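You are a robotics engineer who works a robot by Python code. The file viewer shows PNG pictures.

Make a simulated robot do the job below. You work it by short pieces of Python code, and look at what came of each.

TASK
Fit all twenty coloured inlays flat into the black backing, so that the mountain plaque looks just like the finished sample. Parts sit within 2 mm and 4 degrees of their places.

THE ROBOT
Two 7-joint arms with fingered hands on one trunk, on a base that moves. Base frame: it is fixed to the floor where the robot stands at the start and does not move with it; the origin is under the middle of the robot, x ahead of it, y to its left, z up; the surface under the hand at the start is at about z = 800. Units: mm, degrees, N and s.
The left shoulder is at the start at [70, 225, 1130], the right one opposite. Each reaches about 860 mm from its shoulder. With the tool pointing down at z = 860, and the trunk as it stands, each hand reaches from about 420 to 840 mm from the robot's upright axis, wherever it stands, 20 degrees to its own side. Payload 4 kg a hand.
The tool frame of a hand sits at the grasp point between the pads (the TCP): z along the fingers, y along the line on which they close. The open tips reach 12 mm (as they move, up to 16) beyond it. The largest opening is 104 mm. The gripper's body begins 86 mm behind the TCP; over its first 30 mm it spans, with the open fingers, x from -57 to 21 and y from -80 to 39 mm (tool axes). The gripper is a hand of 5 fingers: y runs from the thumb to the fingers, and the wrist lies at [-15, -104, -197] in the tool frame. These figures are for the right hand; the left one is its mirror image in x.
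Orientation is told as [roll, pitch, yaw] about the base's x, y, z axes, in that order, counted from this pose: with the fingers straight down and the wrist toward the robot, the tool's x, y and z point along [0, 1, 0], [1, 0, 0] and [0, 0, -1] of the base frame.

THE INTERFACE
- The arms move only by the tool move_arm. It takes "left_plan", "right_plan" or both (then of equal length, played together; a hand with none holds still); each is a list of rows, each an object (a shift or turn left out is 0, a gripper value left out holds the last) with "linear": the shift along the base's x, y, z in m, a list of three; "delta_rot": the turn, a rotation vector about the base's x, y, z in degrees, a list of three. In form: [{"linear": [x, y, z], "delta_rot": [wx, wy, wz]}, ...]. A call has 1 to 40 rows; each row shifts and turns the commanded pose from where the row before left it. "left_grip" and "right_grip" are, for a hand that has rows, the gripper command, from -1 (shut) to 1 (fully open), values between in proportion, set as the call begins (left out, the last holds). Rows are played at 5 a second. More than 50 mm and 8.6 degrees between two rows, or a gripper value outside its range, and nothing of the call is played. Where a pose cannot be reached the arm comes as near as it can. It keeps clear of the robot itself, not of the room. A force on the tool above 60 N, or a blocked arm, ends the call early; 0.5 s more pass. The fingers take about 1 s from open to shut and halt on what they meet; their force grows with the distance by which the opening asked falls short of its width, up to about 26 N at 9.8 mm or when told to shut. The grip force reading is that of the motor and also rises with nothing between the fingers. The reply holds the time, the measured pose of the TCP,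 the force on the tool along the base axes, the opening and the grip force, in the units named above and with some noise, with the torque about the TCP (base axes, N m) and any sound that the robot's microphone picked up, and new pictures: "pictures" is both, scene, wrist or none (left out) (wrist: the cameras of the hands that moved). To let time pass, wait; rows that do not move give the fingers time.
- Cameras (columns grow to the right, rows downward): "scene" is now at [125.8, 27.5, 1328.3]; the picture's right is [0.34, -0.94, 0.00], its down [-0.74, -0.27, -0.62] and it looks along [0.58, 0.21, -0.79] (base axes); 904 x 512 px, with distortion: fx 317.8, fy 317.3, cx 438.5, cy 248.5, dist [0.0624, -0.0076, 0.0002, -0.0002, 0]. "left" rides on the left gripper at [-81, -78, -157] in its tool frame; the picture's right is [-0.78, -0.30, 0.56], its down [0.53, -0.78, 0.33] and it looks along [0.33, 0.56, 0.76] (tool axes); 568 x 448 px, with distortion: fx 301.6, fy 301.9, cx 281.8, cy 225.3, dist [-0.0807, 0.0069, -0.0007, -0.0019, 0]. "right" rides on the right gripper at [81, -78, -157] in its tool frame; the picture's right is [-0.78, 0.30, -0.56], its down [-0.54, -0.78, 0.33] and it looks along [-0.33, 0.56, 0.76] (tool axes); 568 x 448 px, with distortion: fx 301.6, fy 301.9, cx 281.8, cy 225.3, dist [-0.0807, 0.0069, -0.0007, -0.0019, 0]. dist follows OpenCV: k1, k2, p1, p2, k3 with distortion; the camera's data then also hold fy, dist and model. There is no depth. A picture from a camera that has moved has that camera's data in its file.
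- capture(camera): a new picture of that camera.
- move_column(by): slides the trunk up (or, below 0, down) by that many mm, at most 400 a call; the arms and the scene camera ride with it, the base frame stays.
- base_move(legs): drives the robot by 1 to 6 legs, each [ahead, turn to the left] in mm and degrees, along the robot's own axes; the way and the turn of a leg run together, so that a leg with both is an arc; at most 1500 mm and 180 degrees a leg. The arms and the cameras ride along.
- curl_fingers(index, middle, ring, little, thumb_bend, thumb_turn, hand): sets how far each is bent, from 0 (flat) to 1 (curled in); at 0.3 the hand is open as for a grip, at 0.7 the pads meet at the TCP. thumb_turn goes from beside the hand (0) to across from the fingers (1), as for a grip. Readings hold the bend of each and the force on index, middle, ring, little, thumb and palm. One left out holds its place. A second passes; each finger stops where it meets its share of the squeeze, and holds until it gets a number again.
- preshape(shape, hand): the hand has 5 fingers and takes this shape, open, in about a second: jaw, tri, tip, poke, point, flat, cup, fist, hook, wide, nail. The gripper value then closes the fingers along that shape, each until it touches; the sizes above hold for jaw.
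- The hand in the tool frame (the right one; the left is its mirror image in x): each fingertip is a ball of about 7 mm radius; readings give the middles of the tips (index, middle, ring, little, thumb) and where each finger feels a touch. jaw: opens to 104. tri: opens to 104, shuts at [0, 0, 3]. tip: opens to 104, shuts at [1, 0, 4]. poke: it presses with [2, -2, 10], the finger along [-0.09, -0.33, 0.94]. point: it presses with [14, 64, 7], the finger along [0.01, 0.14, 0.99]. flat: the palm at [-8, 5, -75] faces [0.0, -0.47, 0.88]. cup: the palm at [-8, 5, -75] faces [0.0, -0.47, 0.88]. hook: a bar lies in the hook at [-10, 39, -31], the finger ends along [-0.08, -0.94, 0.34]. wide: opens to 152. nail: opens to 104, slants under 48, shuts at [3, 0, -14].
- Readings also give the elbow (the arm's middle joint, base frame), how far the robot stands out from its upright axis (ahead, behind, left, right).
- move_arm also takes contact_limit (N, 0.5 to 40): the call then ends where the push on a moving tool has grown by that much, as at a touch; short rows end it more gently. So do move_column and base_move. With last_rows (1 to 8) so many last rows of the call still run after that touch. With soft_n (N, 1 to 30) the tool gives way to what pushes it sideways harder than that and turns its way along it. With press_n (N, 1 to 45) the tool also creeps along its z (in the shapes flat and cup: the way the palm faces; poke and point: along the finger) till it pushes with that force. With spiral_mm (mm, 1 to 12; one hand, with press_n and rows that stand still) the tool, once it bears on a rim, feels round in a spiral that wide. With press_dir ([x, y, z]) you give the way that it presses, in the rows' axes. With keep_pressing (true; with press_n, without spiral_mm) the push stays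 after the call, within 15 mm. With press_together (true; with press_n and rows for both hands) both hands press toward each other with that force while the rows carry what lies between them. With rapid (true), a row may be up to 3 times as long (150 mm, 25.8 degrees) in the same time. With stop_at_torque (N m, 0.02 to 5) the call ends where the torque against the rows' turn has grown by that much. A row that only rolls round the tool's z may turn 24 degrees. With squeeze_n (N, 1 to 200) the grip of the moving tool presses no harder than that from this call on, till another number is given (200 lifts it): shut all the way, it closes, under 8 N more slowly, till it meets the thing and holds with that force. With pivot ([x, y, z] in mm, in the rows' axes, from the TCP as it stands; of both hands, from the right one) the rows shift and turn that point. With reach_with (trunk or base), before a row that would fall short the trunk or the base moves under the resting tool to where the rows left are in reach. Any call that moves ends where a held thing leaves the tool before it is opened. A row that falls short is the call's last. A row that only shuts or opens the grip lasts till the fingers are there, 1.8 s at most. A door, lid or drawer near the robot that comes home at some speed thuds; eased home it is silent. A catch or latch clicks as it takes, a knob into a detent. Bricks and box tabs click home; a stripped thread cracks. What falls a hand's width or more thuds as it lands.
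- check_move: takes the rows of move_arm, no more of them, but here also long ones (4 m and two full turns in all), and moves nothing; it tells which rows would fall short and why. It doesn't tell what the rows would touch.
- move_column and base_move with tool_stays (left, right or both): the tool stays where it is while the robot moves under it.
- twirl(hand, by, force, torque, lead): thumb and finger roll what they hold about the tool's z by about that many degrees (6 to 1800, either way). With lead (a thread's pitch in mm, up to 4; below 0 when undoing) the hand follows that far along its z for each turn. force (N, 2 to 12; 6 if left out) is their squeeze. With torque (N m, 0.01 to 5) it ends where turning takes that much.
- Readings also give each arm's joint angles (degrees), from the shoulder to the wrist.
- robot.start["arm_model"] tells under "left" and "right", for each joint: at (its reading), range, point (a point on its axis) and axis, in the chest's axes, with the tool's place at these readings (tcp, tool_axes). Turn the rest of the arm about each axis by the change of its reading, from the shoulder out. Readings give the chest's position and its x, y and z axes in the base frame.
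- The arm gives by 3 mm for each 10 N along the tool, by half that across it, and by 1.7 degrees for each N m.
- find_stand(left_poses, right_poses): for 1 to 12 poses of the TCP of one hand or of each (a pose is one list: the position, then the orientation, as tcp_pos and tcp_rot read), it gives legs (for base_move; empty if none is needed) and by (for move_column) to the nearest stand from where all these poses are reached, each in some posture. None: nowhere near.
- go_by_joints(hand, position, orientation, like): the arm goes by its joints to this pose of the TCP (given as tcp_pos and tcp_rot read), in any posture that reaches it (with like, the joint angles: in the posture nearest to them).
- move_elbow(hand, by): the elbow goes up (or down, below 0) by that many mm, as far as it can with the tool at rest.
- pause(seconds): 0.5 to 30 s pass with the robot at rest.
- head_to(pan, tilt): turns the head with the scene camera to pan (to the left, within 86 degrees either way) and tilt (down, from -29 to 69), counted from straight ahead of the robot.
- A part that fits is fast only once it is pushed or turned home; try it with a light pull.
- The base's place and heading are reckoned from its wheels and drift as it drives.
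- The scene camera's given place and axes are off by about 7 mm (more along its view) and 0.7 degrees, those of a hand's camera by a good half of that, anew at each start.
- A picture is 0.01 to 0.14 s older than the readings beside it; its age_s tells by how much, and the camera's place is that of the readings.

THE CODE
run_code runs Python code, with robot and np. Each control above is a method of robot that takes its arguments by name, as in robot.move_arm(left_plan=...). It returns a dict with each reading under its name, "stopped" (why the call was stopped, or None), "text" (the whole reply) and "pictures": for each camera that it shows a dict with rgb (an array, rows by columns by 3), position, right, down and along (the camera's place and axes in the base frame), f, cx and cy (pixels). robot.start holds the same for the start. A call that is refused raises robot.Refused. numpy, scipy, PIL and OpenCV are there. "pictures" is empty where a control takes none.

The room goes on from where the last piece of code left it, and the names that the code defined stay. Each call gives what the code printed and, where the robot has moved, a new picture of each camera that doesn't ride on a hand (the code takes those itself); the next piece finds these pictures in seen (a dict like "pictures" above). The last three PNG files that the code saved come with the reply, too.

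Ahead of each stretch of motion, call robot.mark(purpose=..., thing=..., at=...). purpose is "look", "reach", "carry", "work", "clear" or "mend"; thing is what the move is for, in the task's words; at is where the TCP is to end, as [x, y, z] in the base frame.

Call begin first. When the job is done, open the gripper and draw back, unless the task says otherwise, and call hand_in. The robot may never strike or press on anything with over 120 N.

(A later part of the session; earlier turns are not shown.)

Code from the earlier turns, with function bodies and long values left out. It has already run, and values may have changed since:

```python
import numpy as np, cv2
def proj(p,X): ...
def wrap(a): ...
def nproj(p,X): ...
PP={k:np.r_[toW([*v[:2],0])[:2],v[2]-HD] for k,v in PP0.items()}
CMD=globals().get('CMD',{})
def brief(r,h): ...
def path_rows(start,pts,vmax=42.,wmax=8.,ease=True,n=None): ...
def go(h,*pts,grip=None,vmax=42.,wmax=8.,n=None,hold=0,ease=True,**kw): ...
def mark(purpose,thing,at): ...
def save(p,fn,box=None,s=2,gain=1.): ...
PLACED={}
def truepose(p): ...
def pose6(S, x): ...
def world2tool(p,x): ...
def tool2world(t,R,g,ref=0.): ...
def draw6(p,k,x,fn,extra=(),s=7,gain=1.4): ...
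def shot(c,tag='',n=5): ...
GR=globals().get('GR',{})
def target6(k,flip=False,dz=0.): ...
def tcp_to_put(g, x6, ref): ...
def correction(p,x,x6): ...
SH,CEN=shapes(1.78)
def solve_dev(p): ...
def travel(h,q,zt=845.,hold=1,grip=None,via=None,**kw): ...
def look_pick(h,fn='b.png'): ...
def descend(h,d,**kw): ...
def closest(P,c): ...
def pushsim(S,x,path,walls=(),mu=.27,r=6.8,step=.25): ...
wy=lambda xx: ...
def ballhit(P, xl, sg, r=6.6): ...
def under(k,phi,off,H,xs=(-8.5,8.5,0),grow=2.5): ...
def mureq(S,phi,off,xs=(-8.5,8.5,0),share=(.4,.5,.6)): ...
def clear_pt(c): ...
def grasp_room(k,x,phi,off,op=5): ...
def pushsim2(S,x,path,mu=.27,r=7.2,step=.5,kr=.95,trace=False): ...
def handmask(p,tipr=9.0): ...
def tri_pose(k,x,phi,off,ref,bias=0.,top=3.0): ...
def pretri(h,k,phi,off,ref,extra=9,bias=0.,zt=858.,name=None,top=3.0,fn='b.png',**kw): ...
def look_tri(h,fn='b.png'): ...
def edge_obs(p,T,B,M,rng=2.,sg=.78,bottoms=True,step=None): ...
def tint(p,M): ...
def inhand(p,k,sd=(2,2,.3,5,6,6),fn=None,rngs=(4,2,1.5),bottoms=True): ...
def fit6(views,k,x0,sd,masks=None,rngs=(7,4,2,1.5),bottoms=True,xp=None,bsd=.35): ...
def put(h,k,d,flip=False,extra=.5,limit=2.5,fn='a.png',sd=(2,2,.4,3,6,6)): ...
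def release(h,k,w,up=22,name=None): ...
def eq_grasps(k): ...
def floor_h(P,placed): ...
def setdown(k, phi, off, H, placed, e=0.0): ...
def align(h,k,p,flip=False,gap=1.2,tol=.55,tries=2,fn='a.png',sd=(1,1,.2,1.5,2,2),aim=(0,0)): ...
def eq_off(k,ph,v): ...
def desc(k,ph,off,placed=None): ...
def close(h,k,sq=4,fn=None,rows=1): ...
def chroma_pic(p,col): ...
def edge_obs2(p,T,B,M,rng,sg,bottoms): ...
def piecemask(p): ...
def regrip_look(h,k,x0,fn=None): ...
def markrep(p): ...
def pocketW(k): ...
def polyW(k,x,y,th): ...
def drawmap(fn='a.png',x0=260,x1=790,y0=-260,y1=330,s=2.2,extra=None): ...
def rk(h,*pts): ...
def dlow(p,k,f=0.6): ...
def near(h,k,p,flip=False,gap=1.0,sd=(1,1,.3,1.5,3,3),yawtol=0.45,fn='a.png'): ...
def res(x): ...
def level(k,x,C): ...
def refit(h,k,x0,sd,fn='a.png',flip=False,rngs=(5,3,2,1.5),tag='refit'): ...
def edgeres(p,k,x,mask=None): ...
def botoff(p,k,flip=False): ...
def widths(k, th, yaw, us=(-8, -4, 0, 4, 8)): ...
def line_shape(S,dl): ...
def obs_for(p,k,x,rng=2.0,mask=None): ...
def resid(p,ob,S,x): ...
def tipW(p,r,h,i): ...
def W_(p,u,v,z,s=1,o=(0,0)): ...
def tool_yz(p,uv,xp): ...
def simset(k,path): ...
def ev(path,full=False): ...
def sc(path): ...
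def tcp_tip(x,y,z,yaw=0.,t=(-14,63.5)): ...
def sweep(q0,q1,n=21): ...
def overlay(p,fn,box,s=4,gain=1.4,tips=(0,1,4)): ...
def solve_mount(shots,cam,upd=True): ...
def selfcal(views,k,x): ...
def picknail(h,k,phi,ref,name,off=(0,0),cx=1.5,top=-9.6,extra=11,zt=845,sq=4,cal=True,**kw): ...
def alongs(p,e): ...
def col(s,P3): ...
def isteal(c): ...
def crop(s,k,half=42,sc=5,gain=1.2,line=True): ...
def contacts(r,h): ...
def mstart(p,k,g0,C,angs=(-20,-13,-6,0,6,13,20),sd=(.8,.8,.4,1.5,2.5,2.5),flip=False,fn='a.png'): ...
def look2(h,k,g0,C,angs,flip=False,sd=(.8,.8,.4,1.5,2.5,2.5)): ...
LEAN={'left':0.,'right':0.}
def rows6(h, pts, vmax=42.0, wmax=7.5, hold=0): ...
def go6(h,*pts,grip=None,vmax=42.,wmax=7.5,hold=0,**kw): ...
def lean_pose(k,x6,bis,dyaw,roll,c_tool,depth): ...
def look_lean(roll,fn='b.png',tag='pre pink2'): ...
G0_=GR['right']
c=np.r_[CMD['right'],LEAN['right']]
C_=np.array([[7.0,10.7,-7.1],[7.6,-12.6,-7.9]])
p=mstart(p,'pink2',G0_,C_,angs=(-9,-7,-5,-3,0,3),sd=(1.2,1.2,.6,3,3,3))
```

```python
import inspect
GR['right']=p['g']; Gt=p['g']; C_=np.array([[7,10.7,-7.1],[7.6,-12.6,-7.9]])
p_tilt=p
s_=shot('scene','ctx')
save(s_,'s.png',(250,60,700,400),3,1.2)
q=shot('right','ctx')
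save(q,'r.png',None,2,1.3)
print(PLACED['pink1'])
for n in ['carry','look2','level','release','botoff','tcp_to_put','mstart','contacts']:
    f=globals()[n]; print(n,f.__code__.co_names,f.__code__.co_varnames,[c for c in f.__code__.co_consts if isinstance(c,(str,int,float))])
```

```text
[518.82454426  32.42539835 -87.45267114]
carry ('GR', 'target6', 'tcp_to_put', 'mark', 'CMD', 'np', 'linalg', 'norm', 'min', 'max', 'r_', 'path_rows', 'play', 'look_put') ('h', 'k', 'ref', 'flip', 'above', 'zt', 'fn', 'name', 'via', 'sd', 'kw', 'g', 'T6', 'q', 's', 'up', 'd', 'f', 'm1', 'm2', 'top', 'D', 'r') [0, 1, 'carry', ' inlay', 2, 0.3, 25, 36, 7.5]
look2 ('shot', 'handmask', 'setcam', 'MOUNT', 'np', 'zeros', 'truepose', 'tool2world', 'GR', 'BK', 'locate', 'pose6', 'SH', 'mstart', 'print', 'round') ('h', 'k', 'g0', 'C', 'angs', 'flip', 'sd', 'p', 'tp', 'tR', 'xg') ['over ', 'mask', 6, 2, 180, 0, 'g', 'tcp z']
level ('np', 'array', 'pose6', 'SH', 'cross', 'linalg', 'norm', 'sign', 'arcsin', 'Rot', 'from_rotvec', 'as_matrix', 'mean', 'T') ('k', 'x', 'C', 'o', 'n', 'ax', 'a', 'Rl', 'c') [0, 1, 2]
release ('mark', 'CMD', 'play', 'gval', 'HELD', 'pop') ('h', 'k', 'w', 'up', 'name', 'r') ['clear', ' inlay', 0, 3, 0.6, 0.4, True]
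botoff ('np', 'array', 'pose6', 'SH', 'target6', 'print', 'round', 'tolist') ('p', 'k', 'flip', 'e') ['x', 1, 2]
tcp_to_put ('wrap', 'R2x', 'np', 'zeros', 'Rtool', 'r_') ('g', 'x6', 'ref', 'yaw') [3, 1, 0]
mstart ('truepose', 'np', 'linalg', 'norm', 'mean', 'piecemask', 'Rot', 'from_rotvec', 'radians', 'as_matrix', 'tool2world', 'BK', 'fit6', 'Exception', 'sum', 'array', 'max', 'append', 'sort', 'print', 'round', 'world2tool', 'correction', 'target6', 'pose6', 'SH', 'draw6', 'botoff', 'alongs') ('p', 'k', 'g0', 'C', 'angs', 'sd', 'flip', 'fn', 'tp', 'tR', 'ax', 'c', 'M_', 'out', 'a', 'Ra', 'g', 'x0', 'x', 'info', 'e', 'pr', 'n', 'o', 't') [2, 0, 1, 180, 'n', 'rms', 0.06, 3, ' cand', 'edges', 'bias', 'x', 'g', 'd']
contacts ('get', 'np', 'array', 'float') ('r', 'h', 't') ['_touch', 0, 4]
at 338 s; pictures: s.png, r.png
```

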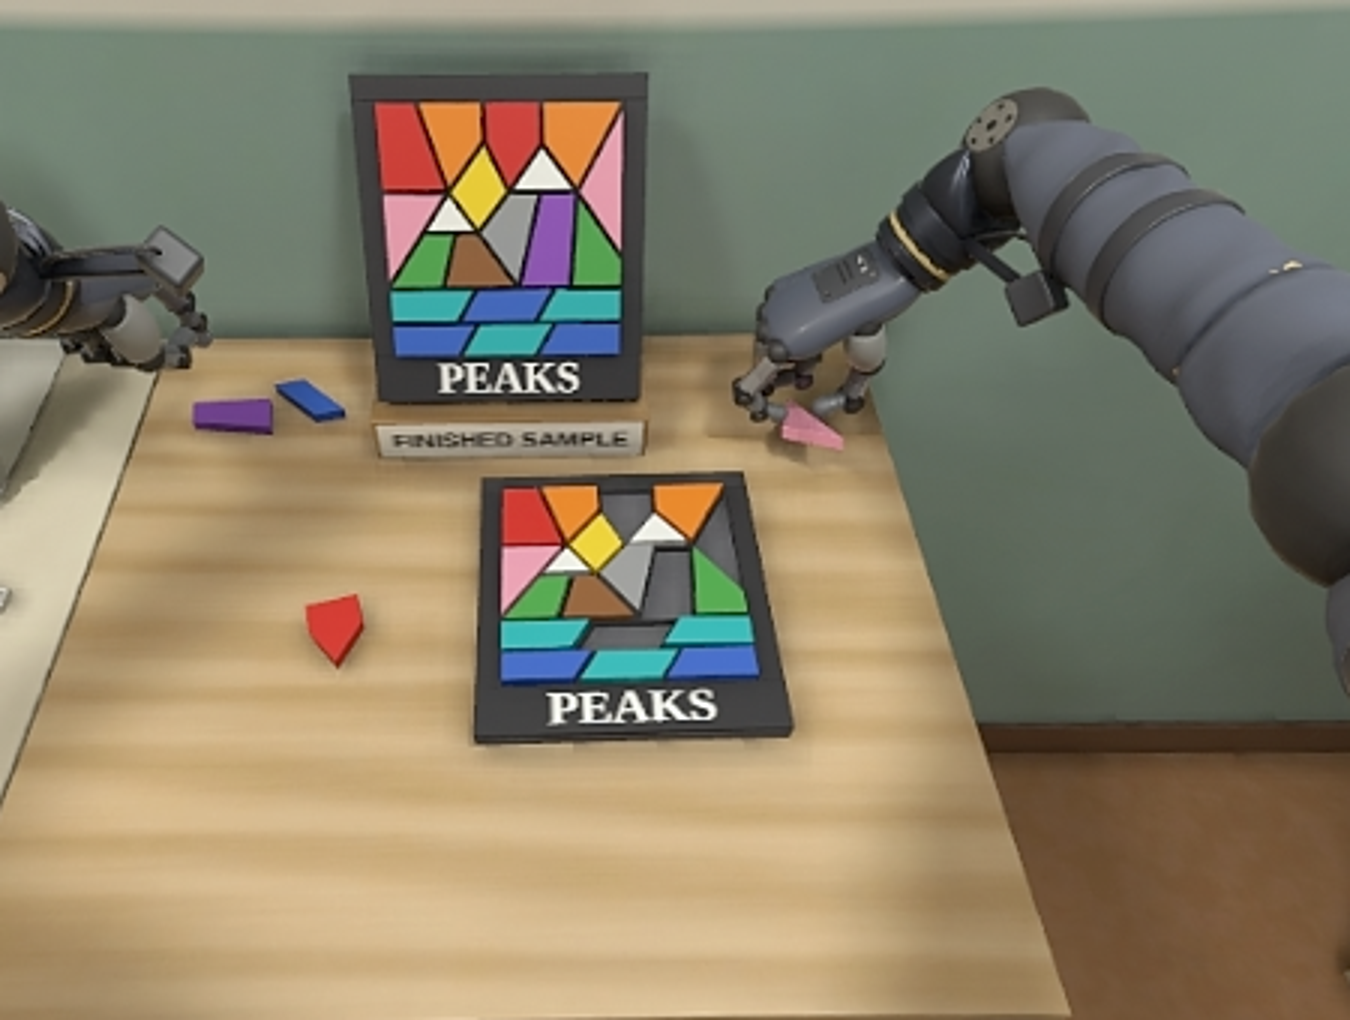

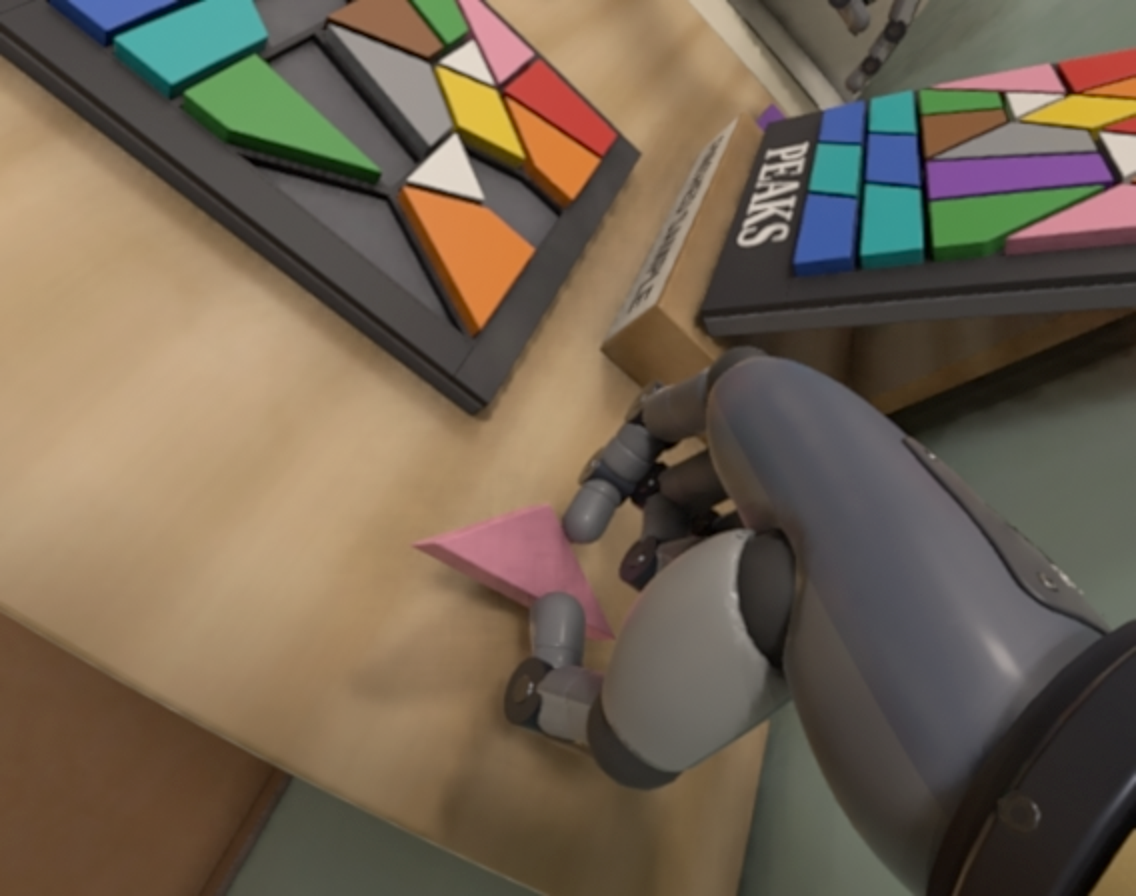

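```python
p=p_tilt
tp,tR=truepose(p); print(tp,np.round(tR,3))
Cw=np.array([tp+tR@c for c in C_]); print(Cw)
L=level('pink2',p['x'],Cw); print(L)
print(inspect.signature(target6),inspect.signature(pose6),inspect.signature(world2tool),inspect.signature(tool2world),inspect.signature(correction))
T6=target6('pink2',False); print(T6)
print(pose6(SH['pink2'],T6)); print(pose6(SH['pink2'],p['x']))
print(tcp_to_put(Gt,T6,82))
```

```text
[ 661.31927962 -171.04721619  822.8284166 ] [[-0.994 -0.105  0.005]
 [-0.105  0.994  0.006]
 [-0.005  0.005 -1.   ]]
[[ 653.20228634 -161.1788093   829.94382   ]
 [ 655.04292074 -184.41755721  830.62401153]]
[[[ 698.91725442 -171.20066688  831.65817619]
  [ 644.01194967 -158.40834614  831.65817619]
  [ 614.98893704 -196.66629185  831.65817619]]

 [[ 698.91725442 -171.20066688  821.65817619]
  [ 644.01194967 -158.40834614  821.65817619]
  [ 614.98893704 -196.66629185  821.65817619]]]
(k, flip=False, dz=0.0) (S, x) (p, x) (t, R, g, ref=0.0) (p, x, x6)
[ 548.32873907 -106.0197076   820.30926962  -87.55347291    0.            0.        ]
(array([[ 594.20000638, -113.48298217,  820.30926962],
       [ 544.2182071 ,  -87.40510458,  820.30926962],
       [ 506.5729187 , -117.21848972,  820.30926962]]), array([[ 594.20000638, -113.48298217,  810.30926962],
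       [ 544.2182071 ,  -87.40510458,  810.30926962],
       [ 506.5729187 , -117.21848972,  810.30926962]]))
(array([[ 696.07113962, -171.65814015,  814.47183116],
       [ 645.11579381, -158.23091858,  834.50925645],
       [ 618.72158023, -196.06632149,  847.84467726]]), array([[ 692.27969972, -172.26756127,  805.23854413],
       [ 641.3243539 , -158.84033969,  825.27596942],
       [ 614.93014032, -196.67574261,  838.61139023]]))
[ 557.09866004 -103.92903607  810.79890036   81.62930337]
at 338 s; pictures: none, as the robot has not moved
```

```python
def levx(k,x,Cw):
    L=level(k,x,Cw); top=L[0]; S=SH[k]
    a=S-S.mean(0); b=top[:,:2]-top[:,:2].mean(0)
    th=np.arctan2((a[:,0]*b[:,1]-a[:,1]*b[:,0]).sum(),(a*b).sum())
    R=np.array([[np.cos(th),-np.sin(th)],[np.sin(th),np.cos(th)]])
    c=top[:,:2].mean(0)-R@S.mean(0)
    return np.array([c[0],c[1],top[:,2].mean(),np.degrees(th),0,0])
xl=levx('pink2',p['x'],Cw); print(xl)
gl=world2tool(p,xl); print(gl[0])
ql=tcp_to_put(gl,T6,82); print(ql)
print(rk('right',[662,-170,845,96],[600,-130,850,88],[ql[0],ql[1],838,ql[3]],[ql[0],ql[1],812,ql[3]]))
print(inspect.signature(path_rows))
```

```text
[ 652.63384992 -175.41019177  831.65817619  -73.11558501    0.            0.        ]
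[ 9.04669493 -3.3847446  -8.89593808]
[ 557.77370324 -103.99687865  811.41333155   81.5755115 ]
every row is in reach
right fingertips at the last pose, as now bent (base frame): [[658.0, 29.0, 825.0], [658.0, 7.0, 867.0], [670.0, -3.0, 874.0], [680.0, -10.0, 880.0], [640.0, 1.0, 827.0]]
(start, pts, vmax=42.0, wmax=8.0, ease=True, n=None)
at 338 s; pictures: scene
```

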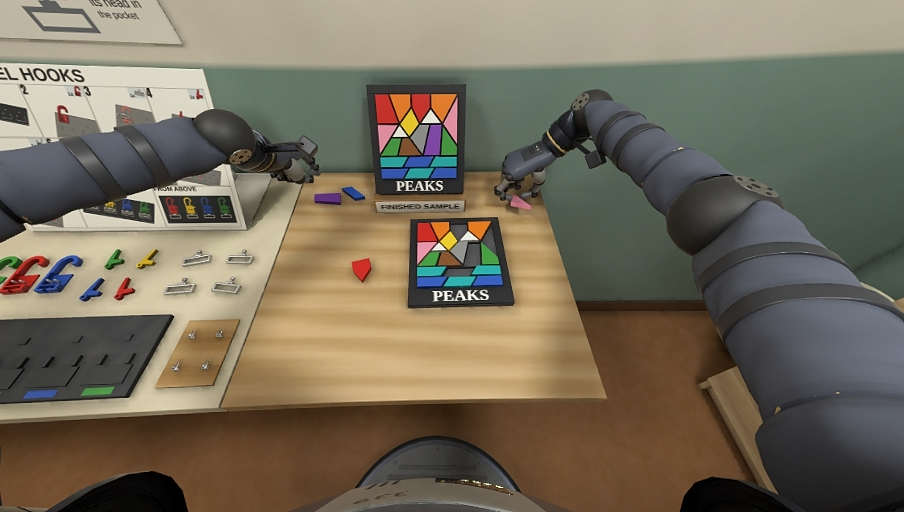

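```python
mark('carry','pink inlay',[ql[0],ql[1],812])
r=go('right',[655,-166,842,95],[610,-132,850,88],[565,-108,847,82.5],[ql[0],ql[1],839,ql[3]],vmax=30,hold=1)
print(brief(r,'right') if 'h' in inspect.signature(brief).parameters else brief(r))
print(contacts(r,'right'))
p=look2('right','pink2',Gt,C_,(-8,-4,0,4,8))
```

```text
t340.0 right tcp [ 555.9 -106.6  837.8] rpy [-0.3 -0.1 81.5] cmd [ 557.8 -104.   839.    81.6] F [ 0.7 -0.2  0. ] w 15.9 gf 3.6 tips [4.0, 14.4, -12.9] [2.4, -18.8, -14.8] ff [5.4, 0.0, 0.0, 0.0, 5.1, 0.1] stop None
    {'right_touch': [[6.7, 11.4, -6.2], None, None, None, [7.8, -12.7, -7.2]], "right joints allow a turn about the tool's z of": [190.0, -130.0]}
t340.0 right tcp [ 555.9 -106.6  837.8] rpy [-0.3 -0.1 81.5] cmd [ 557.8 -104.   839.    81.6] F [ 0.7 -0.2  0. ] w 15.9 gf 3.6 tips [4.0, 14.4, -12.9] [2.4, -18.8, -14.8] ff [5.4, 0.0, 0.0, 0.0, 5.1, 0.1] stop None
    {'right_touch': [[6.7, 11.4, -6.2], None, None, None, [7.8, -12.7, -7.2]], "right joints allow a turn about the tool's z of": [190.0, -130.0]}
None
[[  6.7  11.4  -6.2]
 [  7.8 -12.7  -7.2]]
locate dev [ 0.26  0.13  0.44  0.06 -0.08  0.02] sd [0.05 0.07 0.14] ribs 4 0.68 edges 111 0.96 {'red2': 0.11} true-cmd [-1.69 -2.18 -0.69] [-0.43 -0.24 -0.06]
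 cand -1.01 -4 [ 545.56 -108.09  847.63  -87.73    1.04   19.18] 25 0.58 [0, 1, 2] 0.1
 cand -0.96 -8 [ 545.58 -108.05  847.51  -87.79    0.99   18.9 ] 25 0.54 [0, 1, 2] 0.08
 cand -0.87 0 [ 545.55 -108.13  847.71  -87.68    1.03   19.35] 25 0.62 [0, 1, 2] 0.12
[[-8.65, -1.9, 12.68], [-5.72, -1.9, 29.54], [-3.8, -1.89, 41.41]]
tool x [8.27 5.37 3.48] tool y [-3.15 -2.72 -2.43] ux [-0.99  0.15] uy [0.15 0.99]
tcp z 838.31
at 340 s; pictures: scene, a.png
```

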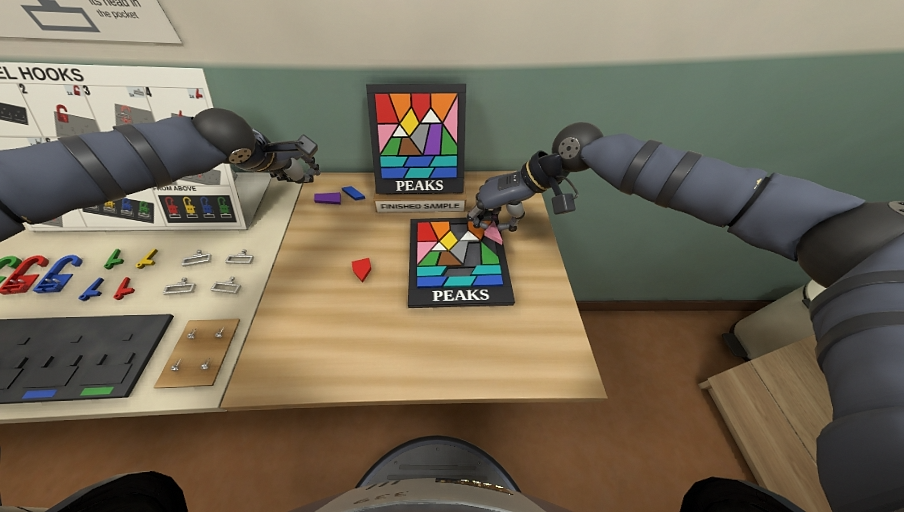

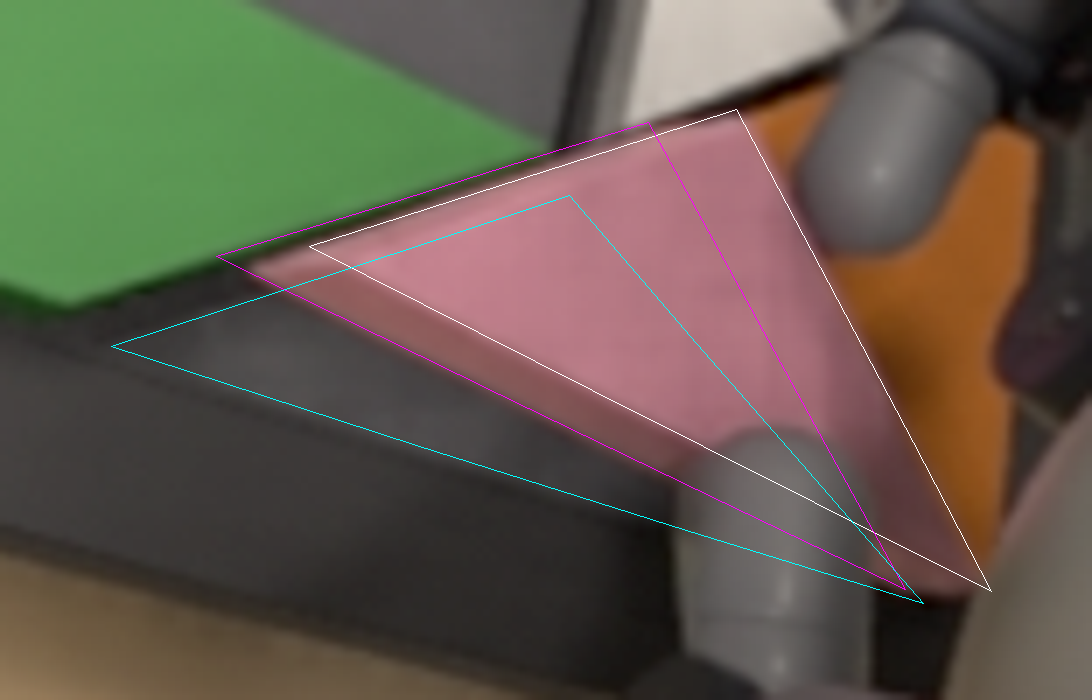

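```python
save(p,'b.png',(180,230,340,340),7,1.6)
tp,tR=truepose(p)
Cn=contacts(r,'right'); Cw=np.array([tp+tR@c for c in Cn]); 
xl=levx('pink2',p['x'],Cw); print(xl, xl-T6, p['g'][0])
print(level('pink2',p['x'],Cw)[1]-pose6(SH['pink2'],T6)[1])
```

```text
[ 544.85249877 -108.05423069  846.46484272  -87.72862007    0.            0.        ] [-3.47624031 -2.03452309 26.1555731  -0.17514716  0.          0.        ] [10.06003415 -3.40986802 -9.40504672]
[[-3.49926904 -2.17471163 26.1555731 ]
 [-3.41931831 -2.02204462 26.1555731 ]
 [-3.51027865 -1.90682782 26.1555731 ]]
at 340 s; pictures: b.png
```

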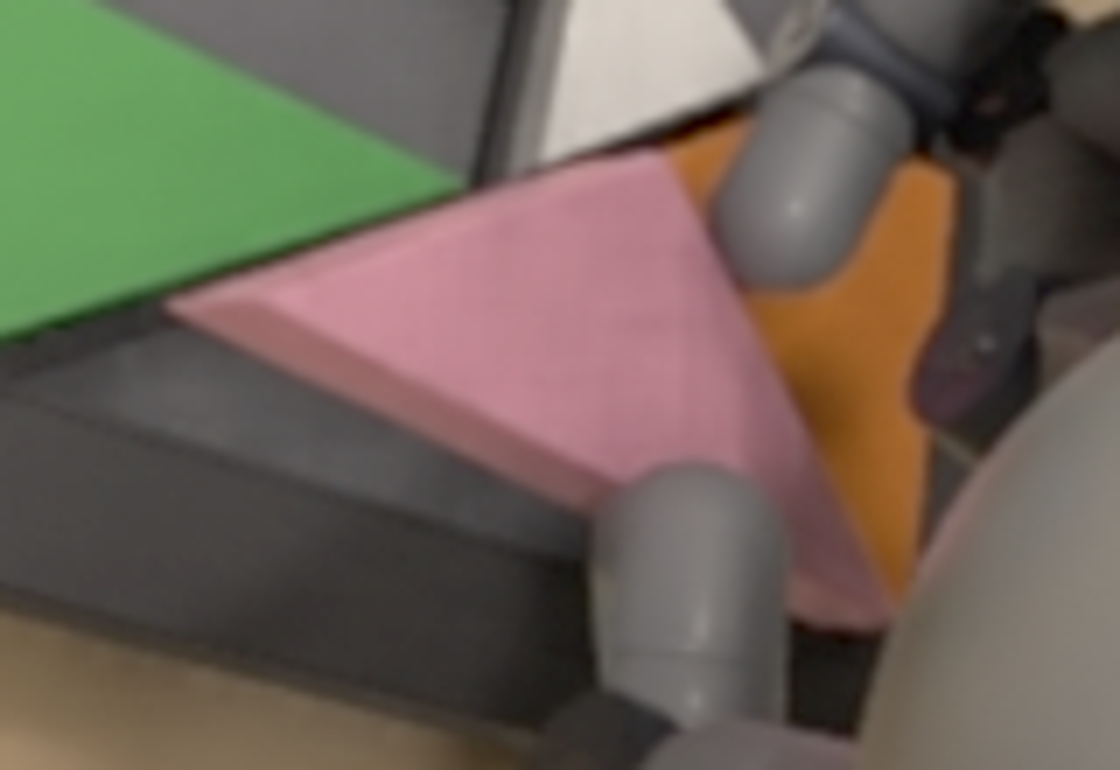

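```python
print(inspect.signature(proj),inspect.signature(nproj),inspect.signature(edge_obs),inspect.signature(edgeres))
t_,b_=pose6(SH['pink2'],p['x'])
U=lambda P:(np.array(proj(p,P))-[180,230]+0.5)*7
print(np.round(U(t_)),np.round(U(b_)))
from PIL import Image, ImageDraw
def ov2(p,k,x,box,s,fn,gain=1.6):
    im=Image.fromarray(np.clip(np.asarray(p['rgb'],float)*gain,0,255).astype(np.uint8)).crop(box).resize(((box[2]-box[0])*s,(box[3]-box[1])*s),Image.BICUBIC)
    d=ImageDraw.Draw(im)
    for P,c in zip(pose6(SH[k],x),('white','magenta')):
        u=(np.array(proj(p,P))-box[:2]+0.5)*s
        d.line([tuple(v) for v in list(u)+[u[0]]],fill=c)
    im.save(fn)
ov2(p,'pink2',p['x'],(180,230,340,340),7,'b.png')
```

```text
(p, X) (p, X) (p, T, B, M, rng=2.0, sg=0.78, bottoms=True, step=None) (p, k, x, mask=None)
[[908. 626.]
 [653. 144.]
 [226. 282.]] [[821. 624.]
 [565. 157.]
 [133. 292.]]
at 340 s; pictures: b.png
```

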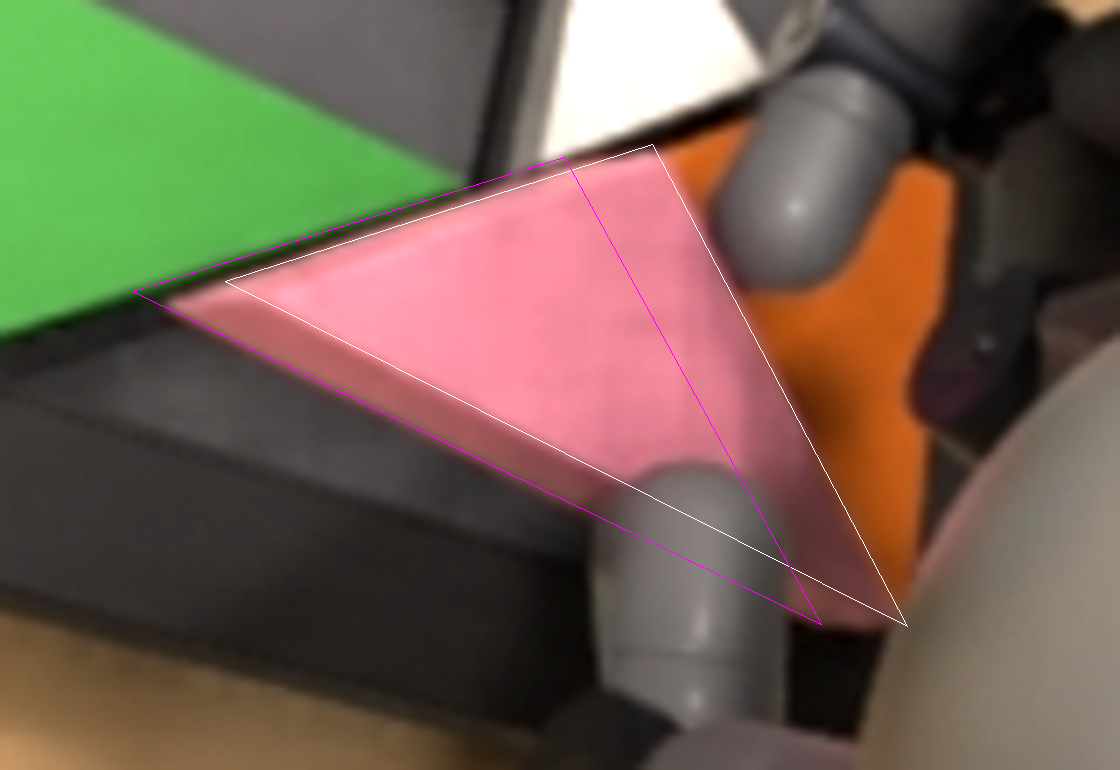

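```python
def manfit(p,k,x0,obs,box,s,sd=(3,3,0.6,3,3,6)):
    # obs: (level 0 top/1 bottom, i, j, u, v)
    x0=np.array(x0,float)
    def rs(x):
        TB=pose6(SH[k],x); out=[]
        UU=[(np.array(proj(p,P))-box[:2]+0.5)*s for P in TB]
        for l,i,j,u,v in obs:
            a,b=UU[l][i],UU[l][j]; d=(b-a)/np.linalg.norm(b-a)
            out.append((d[0]*(v-a[1])-d[1]*(u-a[0]))/s/0.4)
        return np.r_[out,(x-x0)/np.array(sd)]
    import scipy.optimize as so
    o=so.least_squares(rs,x0); print('man rms',np.sqrt(np.mean(o.fun[:len(obs)]**2))*0.4); return o.x
obs=[(0,1,2,300,292),(0,1,2,450,229),(0,1,2,560,185),(1,1,2,200,292),(1,1,2,300,257),(1,1,2,450,203),(1,1,2,570,161),
(0,0,2,300,318),(0,0,2,450,398),(0,0,2,600,478),(1,0,2,200,324),(1,0,2,400,422),(1,0,2,580,510),(0,0,1,680,180),(0,0,1,770,360),(0,0,1,870,560)]
xm=manfit(p,'pink2',p['x'],obs,(180,230,340,340),7); print(xm, world2tool(p,xm)[0])
x2,info=fit6([p],'pink2',xm,(0.8,0.8,0.4,1.5,2.5,2.5),masks=[piecemask(p)],rngs=(1.5,1.2,1.0))
print(x2,world2tool(p,x2)[0],info['n'],info['rms'])
ov2(p,'pink2',x2,(180,230,340,340),7,'b.png')
for xx in (xm,x2): print(levx('pink2',xx,Cw)-T6)
```

```text
man rms 0.3369589669866583
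[ 546.66026522 -108.40821043  847.97452721  -86.68709075    1.35683954   22.17938042] [ 8.92204071 -3.55833051 -9.74525457]
[ 546.73712959 -108.36156805  847.94433527  -86.83134811    1.19653681   21.61899266] [ 8.85312786 -3.50098593 -9.71430601] 25 0.66
[-2.66469108 -2.32755852 26.70644675  0.86638216  0.          0.        ]
[-2.5605581  -2.28823248 26.72892708  0.7221248   0.          0.        ]
at 340 s; pictures: b.png
```

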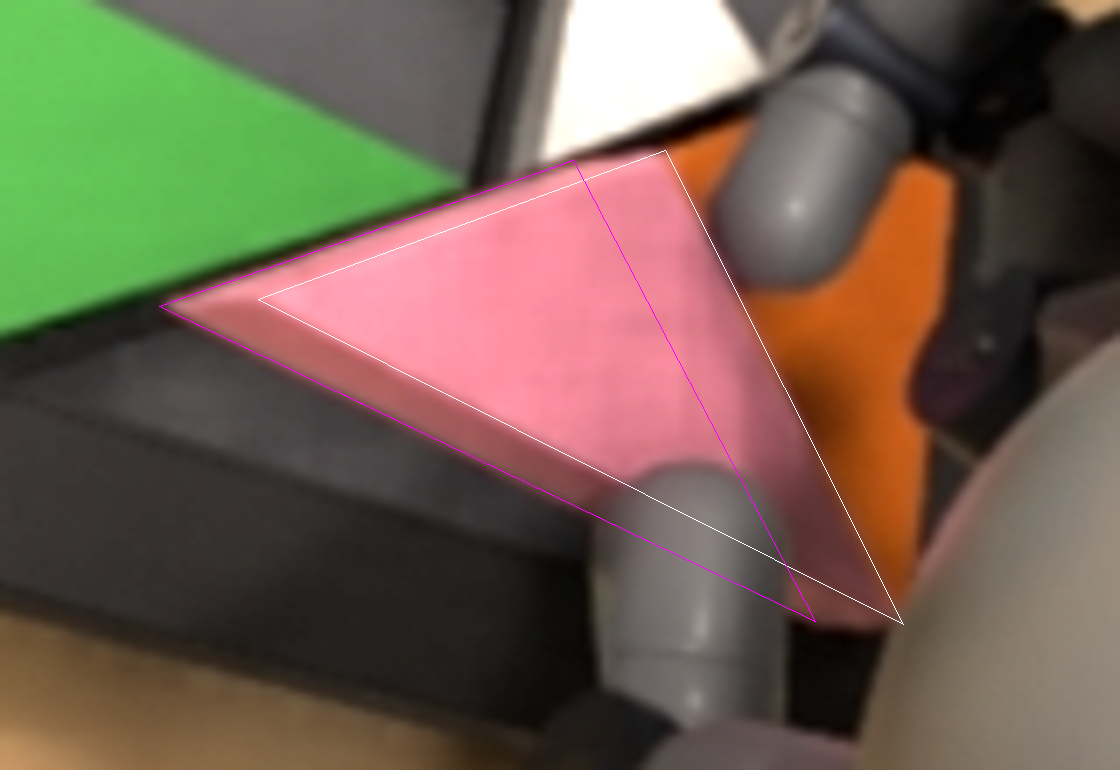

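```python
p['x']=x2; p['g']=world2tool(p,x2); Gt=p['g']; GR['right']=Gt; botoff(p,'pink2')
c=CMD['right'].copy()
r=go('right',c+[2.6,2.15,-3,-0.7],c+[2.6,2.15,-9.0,-0.7],vmax=6,hold=1,contact_limit=2.5)
Cn=contacts(r,'right')
p=look2('right','pink2',Gt,Cn,(-3,0,3),sd=(0.6,0.6,0.3,1.0,1.5,1.5))
def levrep(p,k,Cn,flip=False):
    tp,tR=truepose(p); Cw=np.array([tp+tR@c for c in Cn]); xl=levx(k,p['x'],Cw); d=xl-target6(k,flip); d[3]=wrap(d[3]); print('levelled off',np.round(d[:4],2),'g',np.round(p['g'][0],2),'tcp',np.round(tp,2)); return d
levrep(p,'pink2',Cn)
```

```text
[[-8.45, -1.38, 11.27], [-5.13, -2.21, 30.32], [-2.25, -2.82, 43.43]]
t341.0 right tcp [ 559.1 -101.2  829.2] rpy [-0.3 -0.1 81. ] cmd [ 560.4 -101.8  830.    80.9] F [-0.7 -0.3  1. ] w 15.9 gf 4.0 tips [4.0, 14.4, -12.9] [2.4, -18.8, -14.8] ff [5.4, 0.1, 0.0, 0.0, 5.1, 0.0] stop None
    {'right_touch': [[7.4, 11.4, -6.3], None, None, None, [8.4, -12.5, -8.3]], "right joints allow a turn about the tool's z of": [200.0, -130.0]}
locate dev [-0.1  -0.56  0.78  0.1  -0.07 -0.01] sd [0.04 0.07 0.13] ribs 3 0.69 edges 115 1.06 {'red2': 0.12} true-cmd [-1.05  0.04  0.52] [-0.39 -0.29  0.15]
 cand -0.95 -3 [ 548.99 -103.8   840.02  -88.3     1.75   19.28] 24 0.57 [0, 1, 2] -0.06
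 cand -0.65 3 [ 549.85 -103.81  840.08  -87.12    0.76   21.88] 26 0.86 [0, 1, 2] 0.21
 cand -0.63 0 [ 549.05 -103.83  840.08  -88.26    1.82   19.5 ] 25 0.81 [0, 1, 2] -0.05
[[-5.35, 2.16, 4.92], [-2.09, 2.54, 22.11], [-0.49, 2.86, 33.79]]
tool x [5.62 2.46 0.93] tool y [1.3  2.19 2.75] ux [-0.99  0.16] uy [0.16 0.99]
tcp z 830.52
levelled off [ 0.03  2.28 18.87 -0.75] g [ 9.84 -3.53 -9.59] tcp [ 559.33 -101.81  830.52]
at 341 s; pictures: scene, a.png
```

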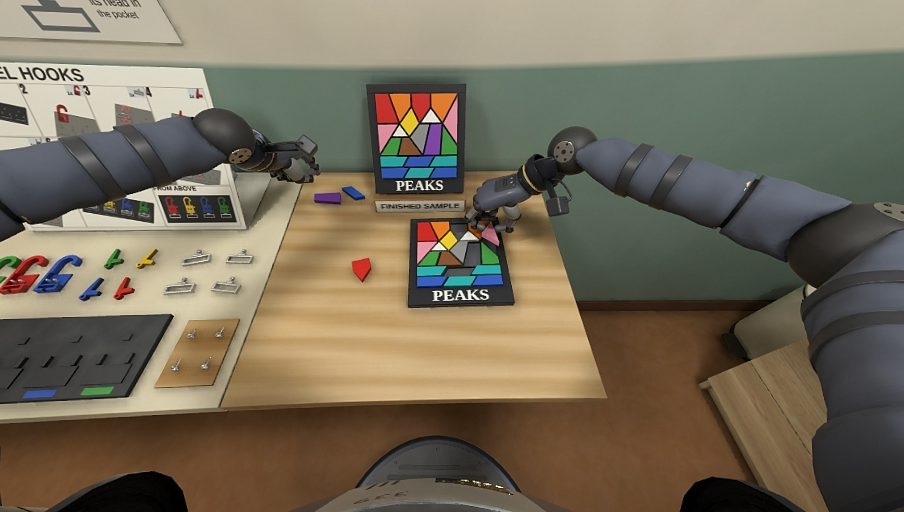

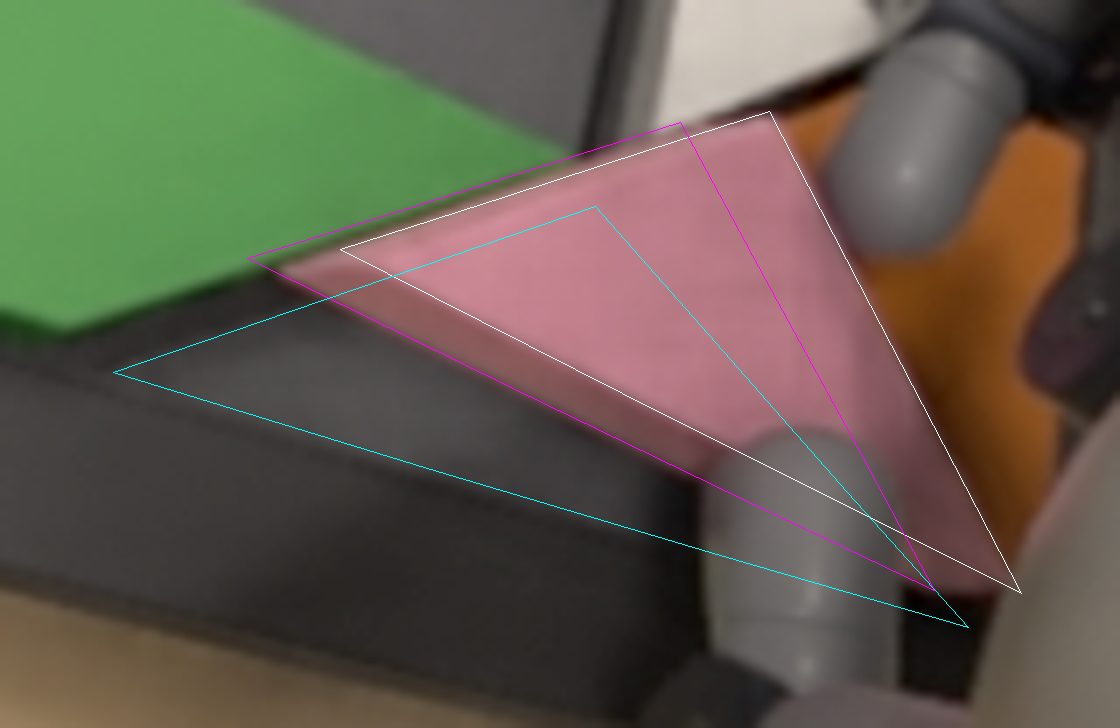

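```python
def tight(p,k,g0,sd=(0.6,0.6,0.3,1.0,1.5,1.5),rngs=(1.5,1.2,1.0),flip=False,h='right'):
    tp,tR=truepose(p); x0=tool2world(tp,tR,g0,target6(k,flip)[3])
    x,info=fit6([p],k,x0,sd,masks=[piecemask(p)],rngs=rngs)
    p['x']=x; p['g']=world2tool(p,x); print('tight',np.round(x,2),info['n'],round(info['rms'],2)); botoff(p,k,flip); return x
x=tight(p,'pink2',Gt); d=levrep(p,'pink2',Cn); ov2(p,'pink2',x,(180,230,340,340),7,'b.png')
```

```text
tight [ 550.08 -103.79  840.05  -86.82    0.51   22.36] 24 0.56
[[-5.43, 2.98, 2.95], [-1.93, 2.25, 22.31], [1.2, 1.71, 36.22]]
levelled off [ 0.97  2.24 19.09  0.74] g [ 8.76 -3.36 -9.61] tcp [ 559.33 -101.81  830.52]
at 341 s; pictures: b.png
```

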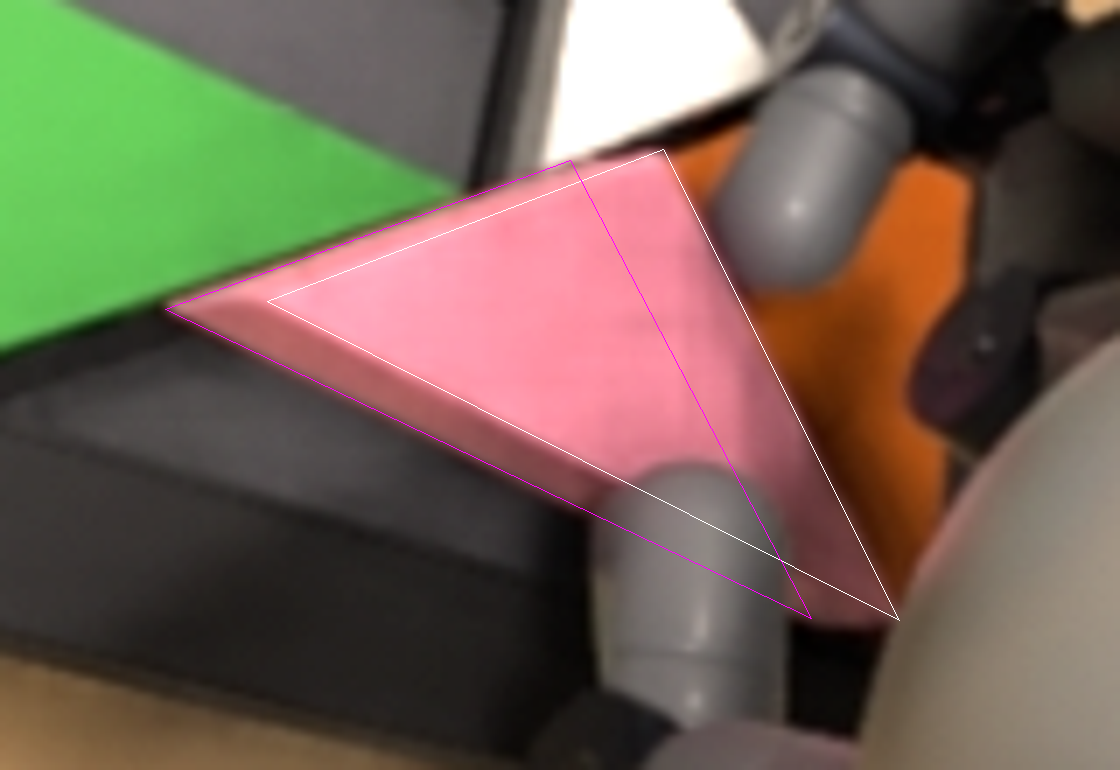

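```python
Gt=p['g']; GR['right']=Gt
c=CMD['right'].copy()
r=go('right',c+[-1.0,-2.2,-1.5,-0.6],c+[-1.0,-2.2,-7.5,-0.6],vmax=3,hold=1,contact_limit=2.5)
Cn=contacts(r,'right')
p=look2('right','pink2',Gt,Cn,(-10,-6,-3,0,3,6,10),sd=(0.6,0.6,0.3,1.0,1.5,1.5))
d=levrep(p,'pink2',Cn); ov2(p,'pink2',p['x'],(180,230,340,340),7,'b.png')
```

```text
t342.4 right tcp [ 559.1 -103.8  823.5] rpy [-0.3 -0.1 80.6] cmd [ 559.4 -104.   822.5   80.3] F [ 0.1 -0.1 -0.4] w 15.9 gf 3.9 tips [4.0, 14.4, -12.9] [2.4, -18.8, -14.8] ff [5.1, 0.0, 0.1, 0.1, 5.0, 0.1] stop None
    {'right_touch': [[5.5, 10.6, -6.8], None, None, None, [8.3, -12.0, -7.7]], "right joints allow a turn about the tool's z of": [200.0, -130.0]}
locate dev [ 0.08 -0.48  0.29  0.1  -0.08 -0.04] sd [0.04 0.07 0.13] ribs 3 0.77 edges 119 1.03 {} true-cmd [-0.12 -0.13  1.43] [-0.41 -0.26  0.24]
 cand -0.86 -6 [ 549.2  -105.83  833.29  -86.53   -1.04   19.26] 27 0.76 [0, 1, 2] 0.68
 cand -0.67 -3 [ 549.15 -105.98  833.34  -87.21   -0.13   18.16] 27 0.93 [0, 1, 2] 0.4
 cand -0.61 -10 [ 549.12 -105.84  833.11  -87.11   -0.3    18.  ] 27 0.68 [0, 1, 2] 0.41
[[-4.86, 0.7, -1.51], [-2.57, -0.05, 14.68], [0.14, -0.61, 27.47]]
tool x [ 4.91  2.53 -0.24] tool y [-0.11 -0.48 -0.58] ux [-0.99  0.16] uy [0.16 0.99]
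tcp z 823.93
levelled off [ 0.33  0.16 11.81  1.03] g [ 9.58 -3.24 -9.45] tcp [ 559.26 -104.18  823.93]
at 342 s; pictures: scene, a.png, b.png
```

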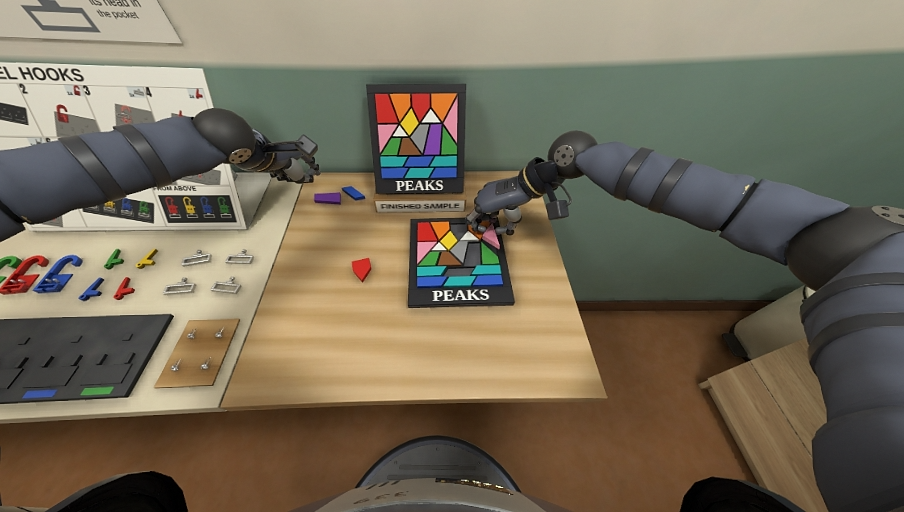

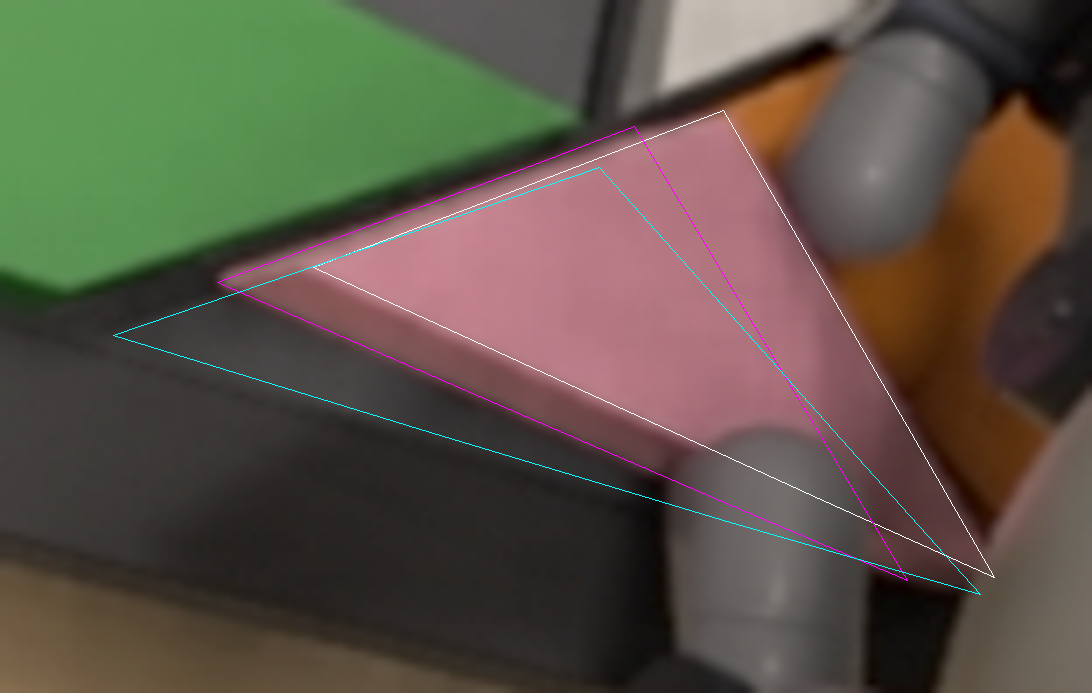

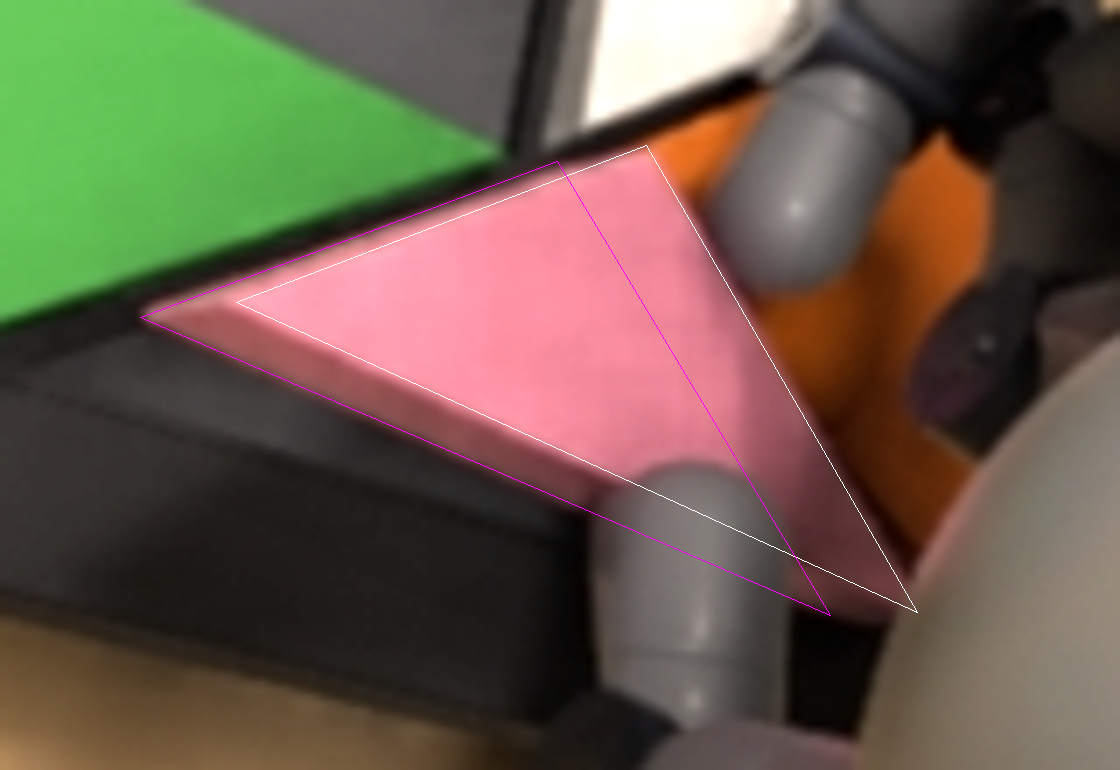

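```python
Gt=p['g']; GR['right']=Gt
c=CMD['right'].copy()
r=go('right',c+[0,0,-7.0,0],vmax=2.5,hold=1,contact_limit=2.5)
Cn=contacts(r,'right')
p=look2('right','pink2',Gt,Cn,(-18,-14,-11,-8,-5,0,5,8,11,14,18),sd=(0.8,0.8,0.3,1.2,1.5,2))
d=levrep(p,'pink2',Cn); ov2(p,'pink2',p['x'],(160,230,350,340),6,'b.png')
```

```text
t343.7 right tcp [ 559.7 -105.5  819.4] rpy [-0.3 -0.2 80.6] cmd [ 559.7 -105.5  819.4   80.6] F [0.1 0.1 0.9] w 4.7 gf 0.1 tips [3.5, 6.7, -12.4] [1.9, -11.6, -14.9] ff [0.6, 0.0, 0.0, 0.1, 0.0, 0.1] stop stopped in row 4 (right hand): the held thing left the tool; the commanded pose is now the measured one
    {'right_touch': [[7.1, 5.3, -7.9], None, None, None, None], "right joints allow a turn about the tool's z of": [200.0, -130.0]}
Traceback (most recent call last):
  File "code221", line 4, in <module>
    Cn=contacts(r,'right')
  File "code190", line 5, in contacts
    t=r.get(h+'_touch'); return np.array([t[0],t[4]],float)
                                ~~~~~~~~^^^^^^^^^^^^^^^^^^^
ValueError: setting an array element with a sequence. The requested array has an inhomogeneous shape after 1 dimensions. The detected shape was (2,) + inhomogeneous part.
at 344 s; pictures: scene
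```

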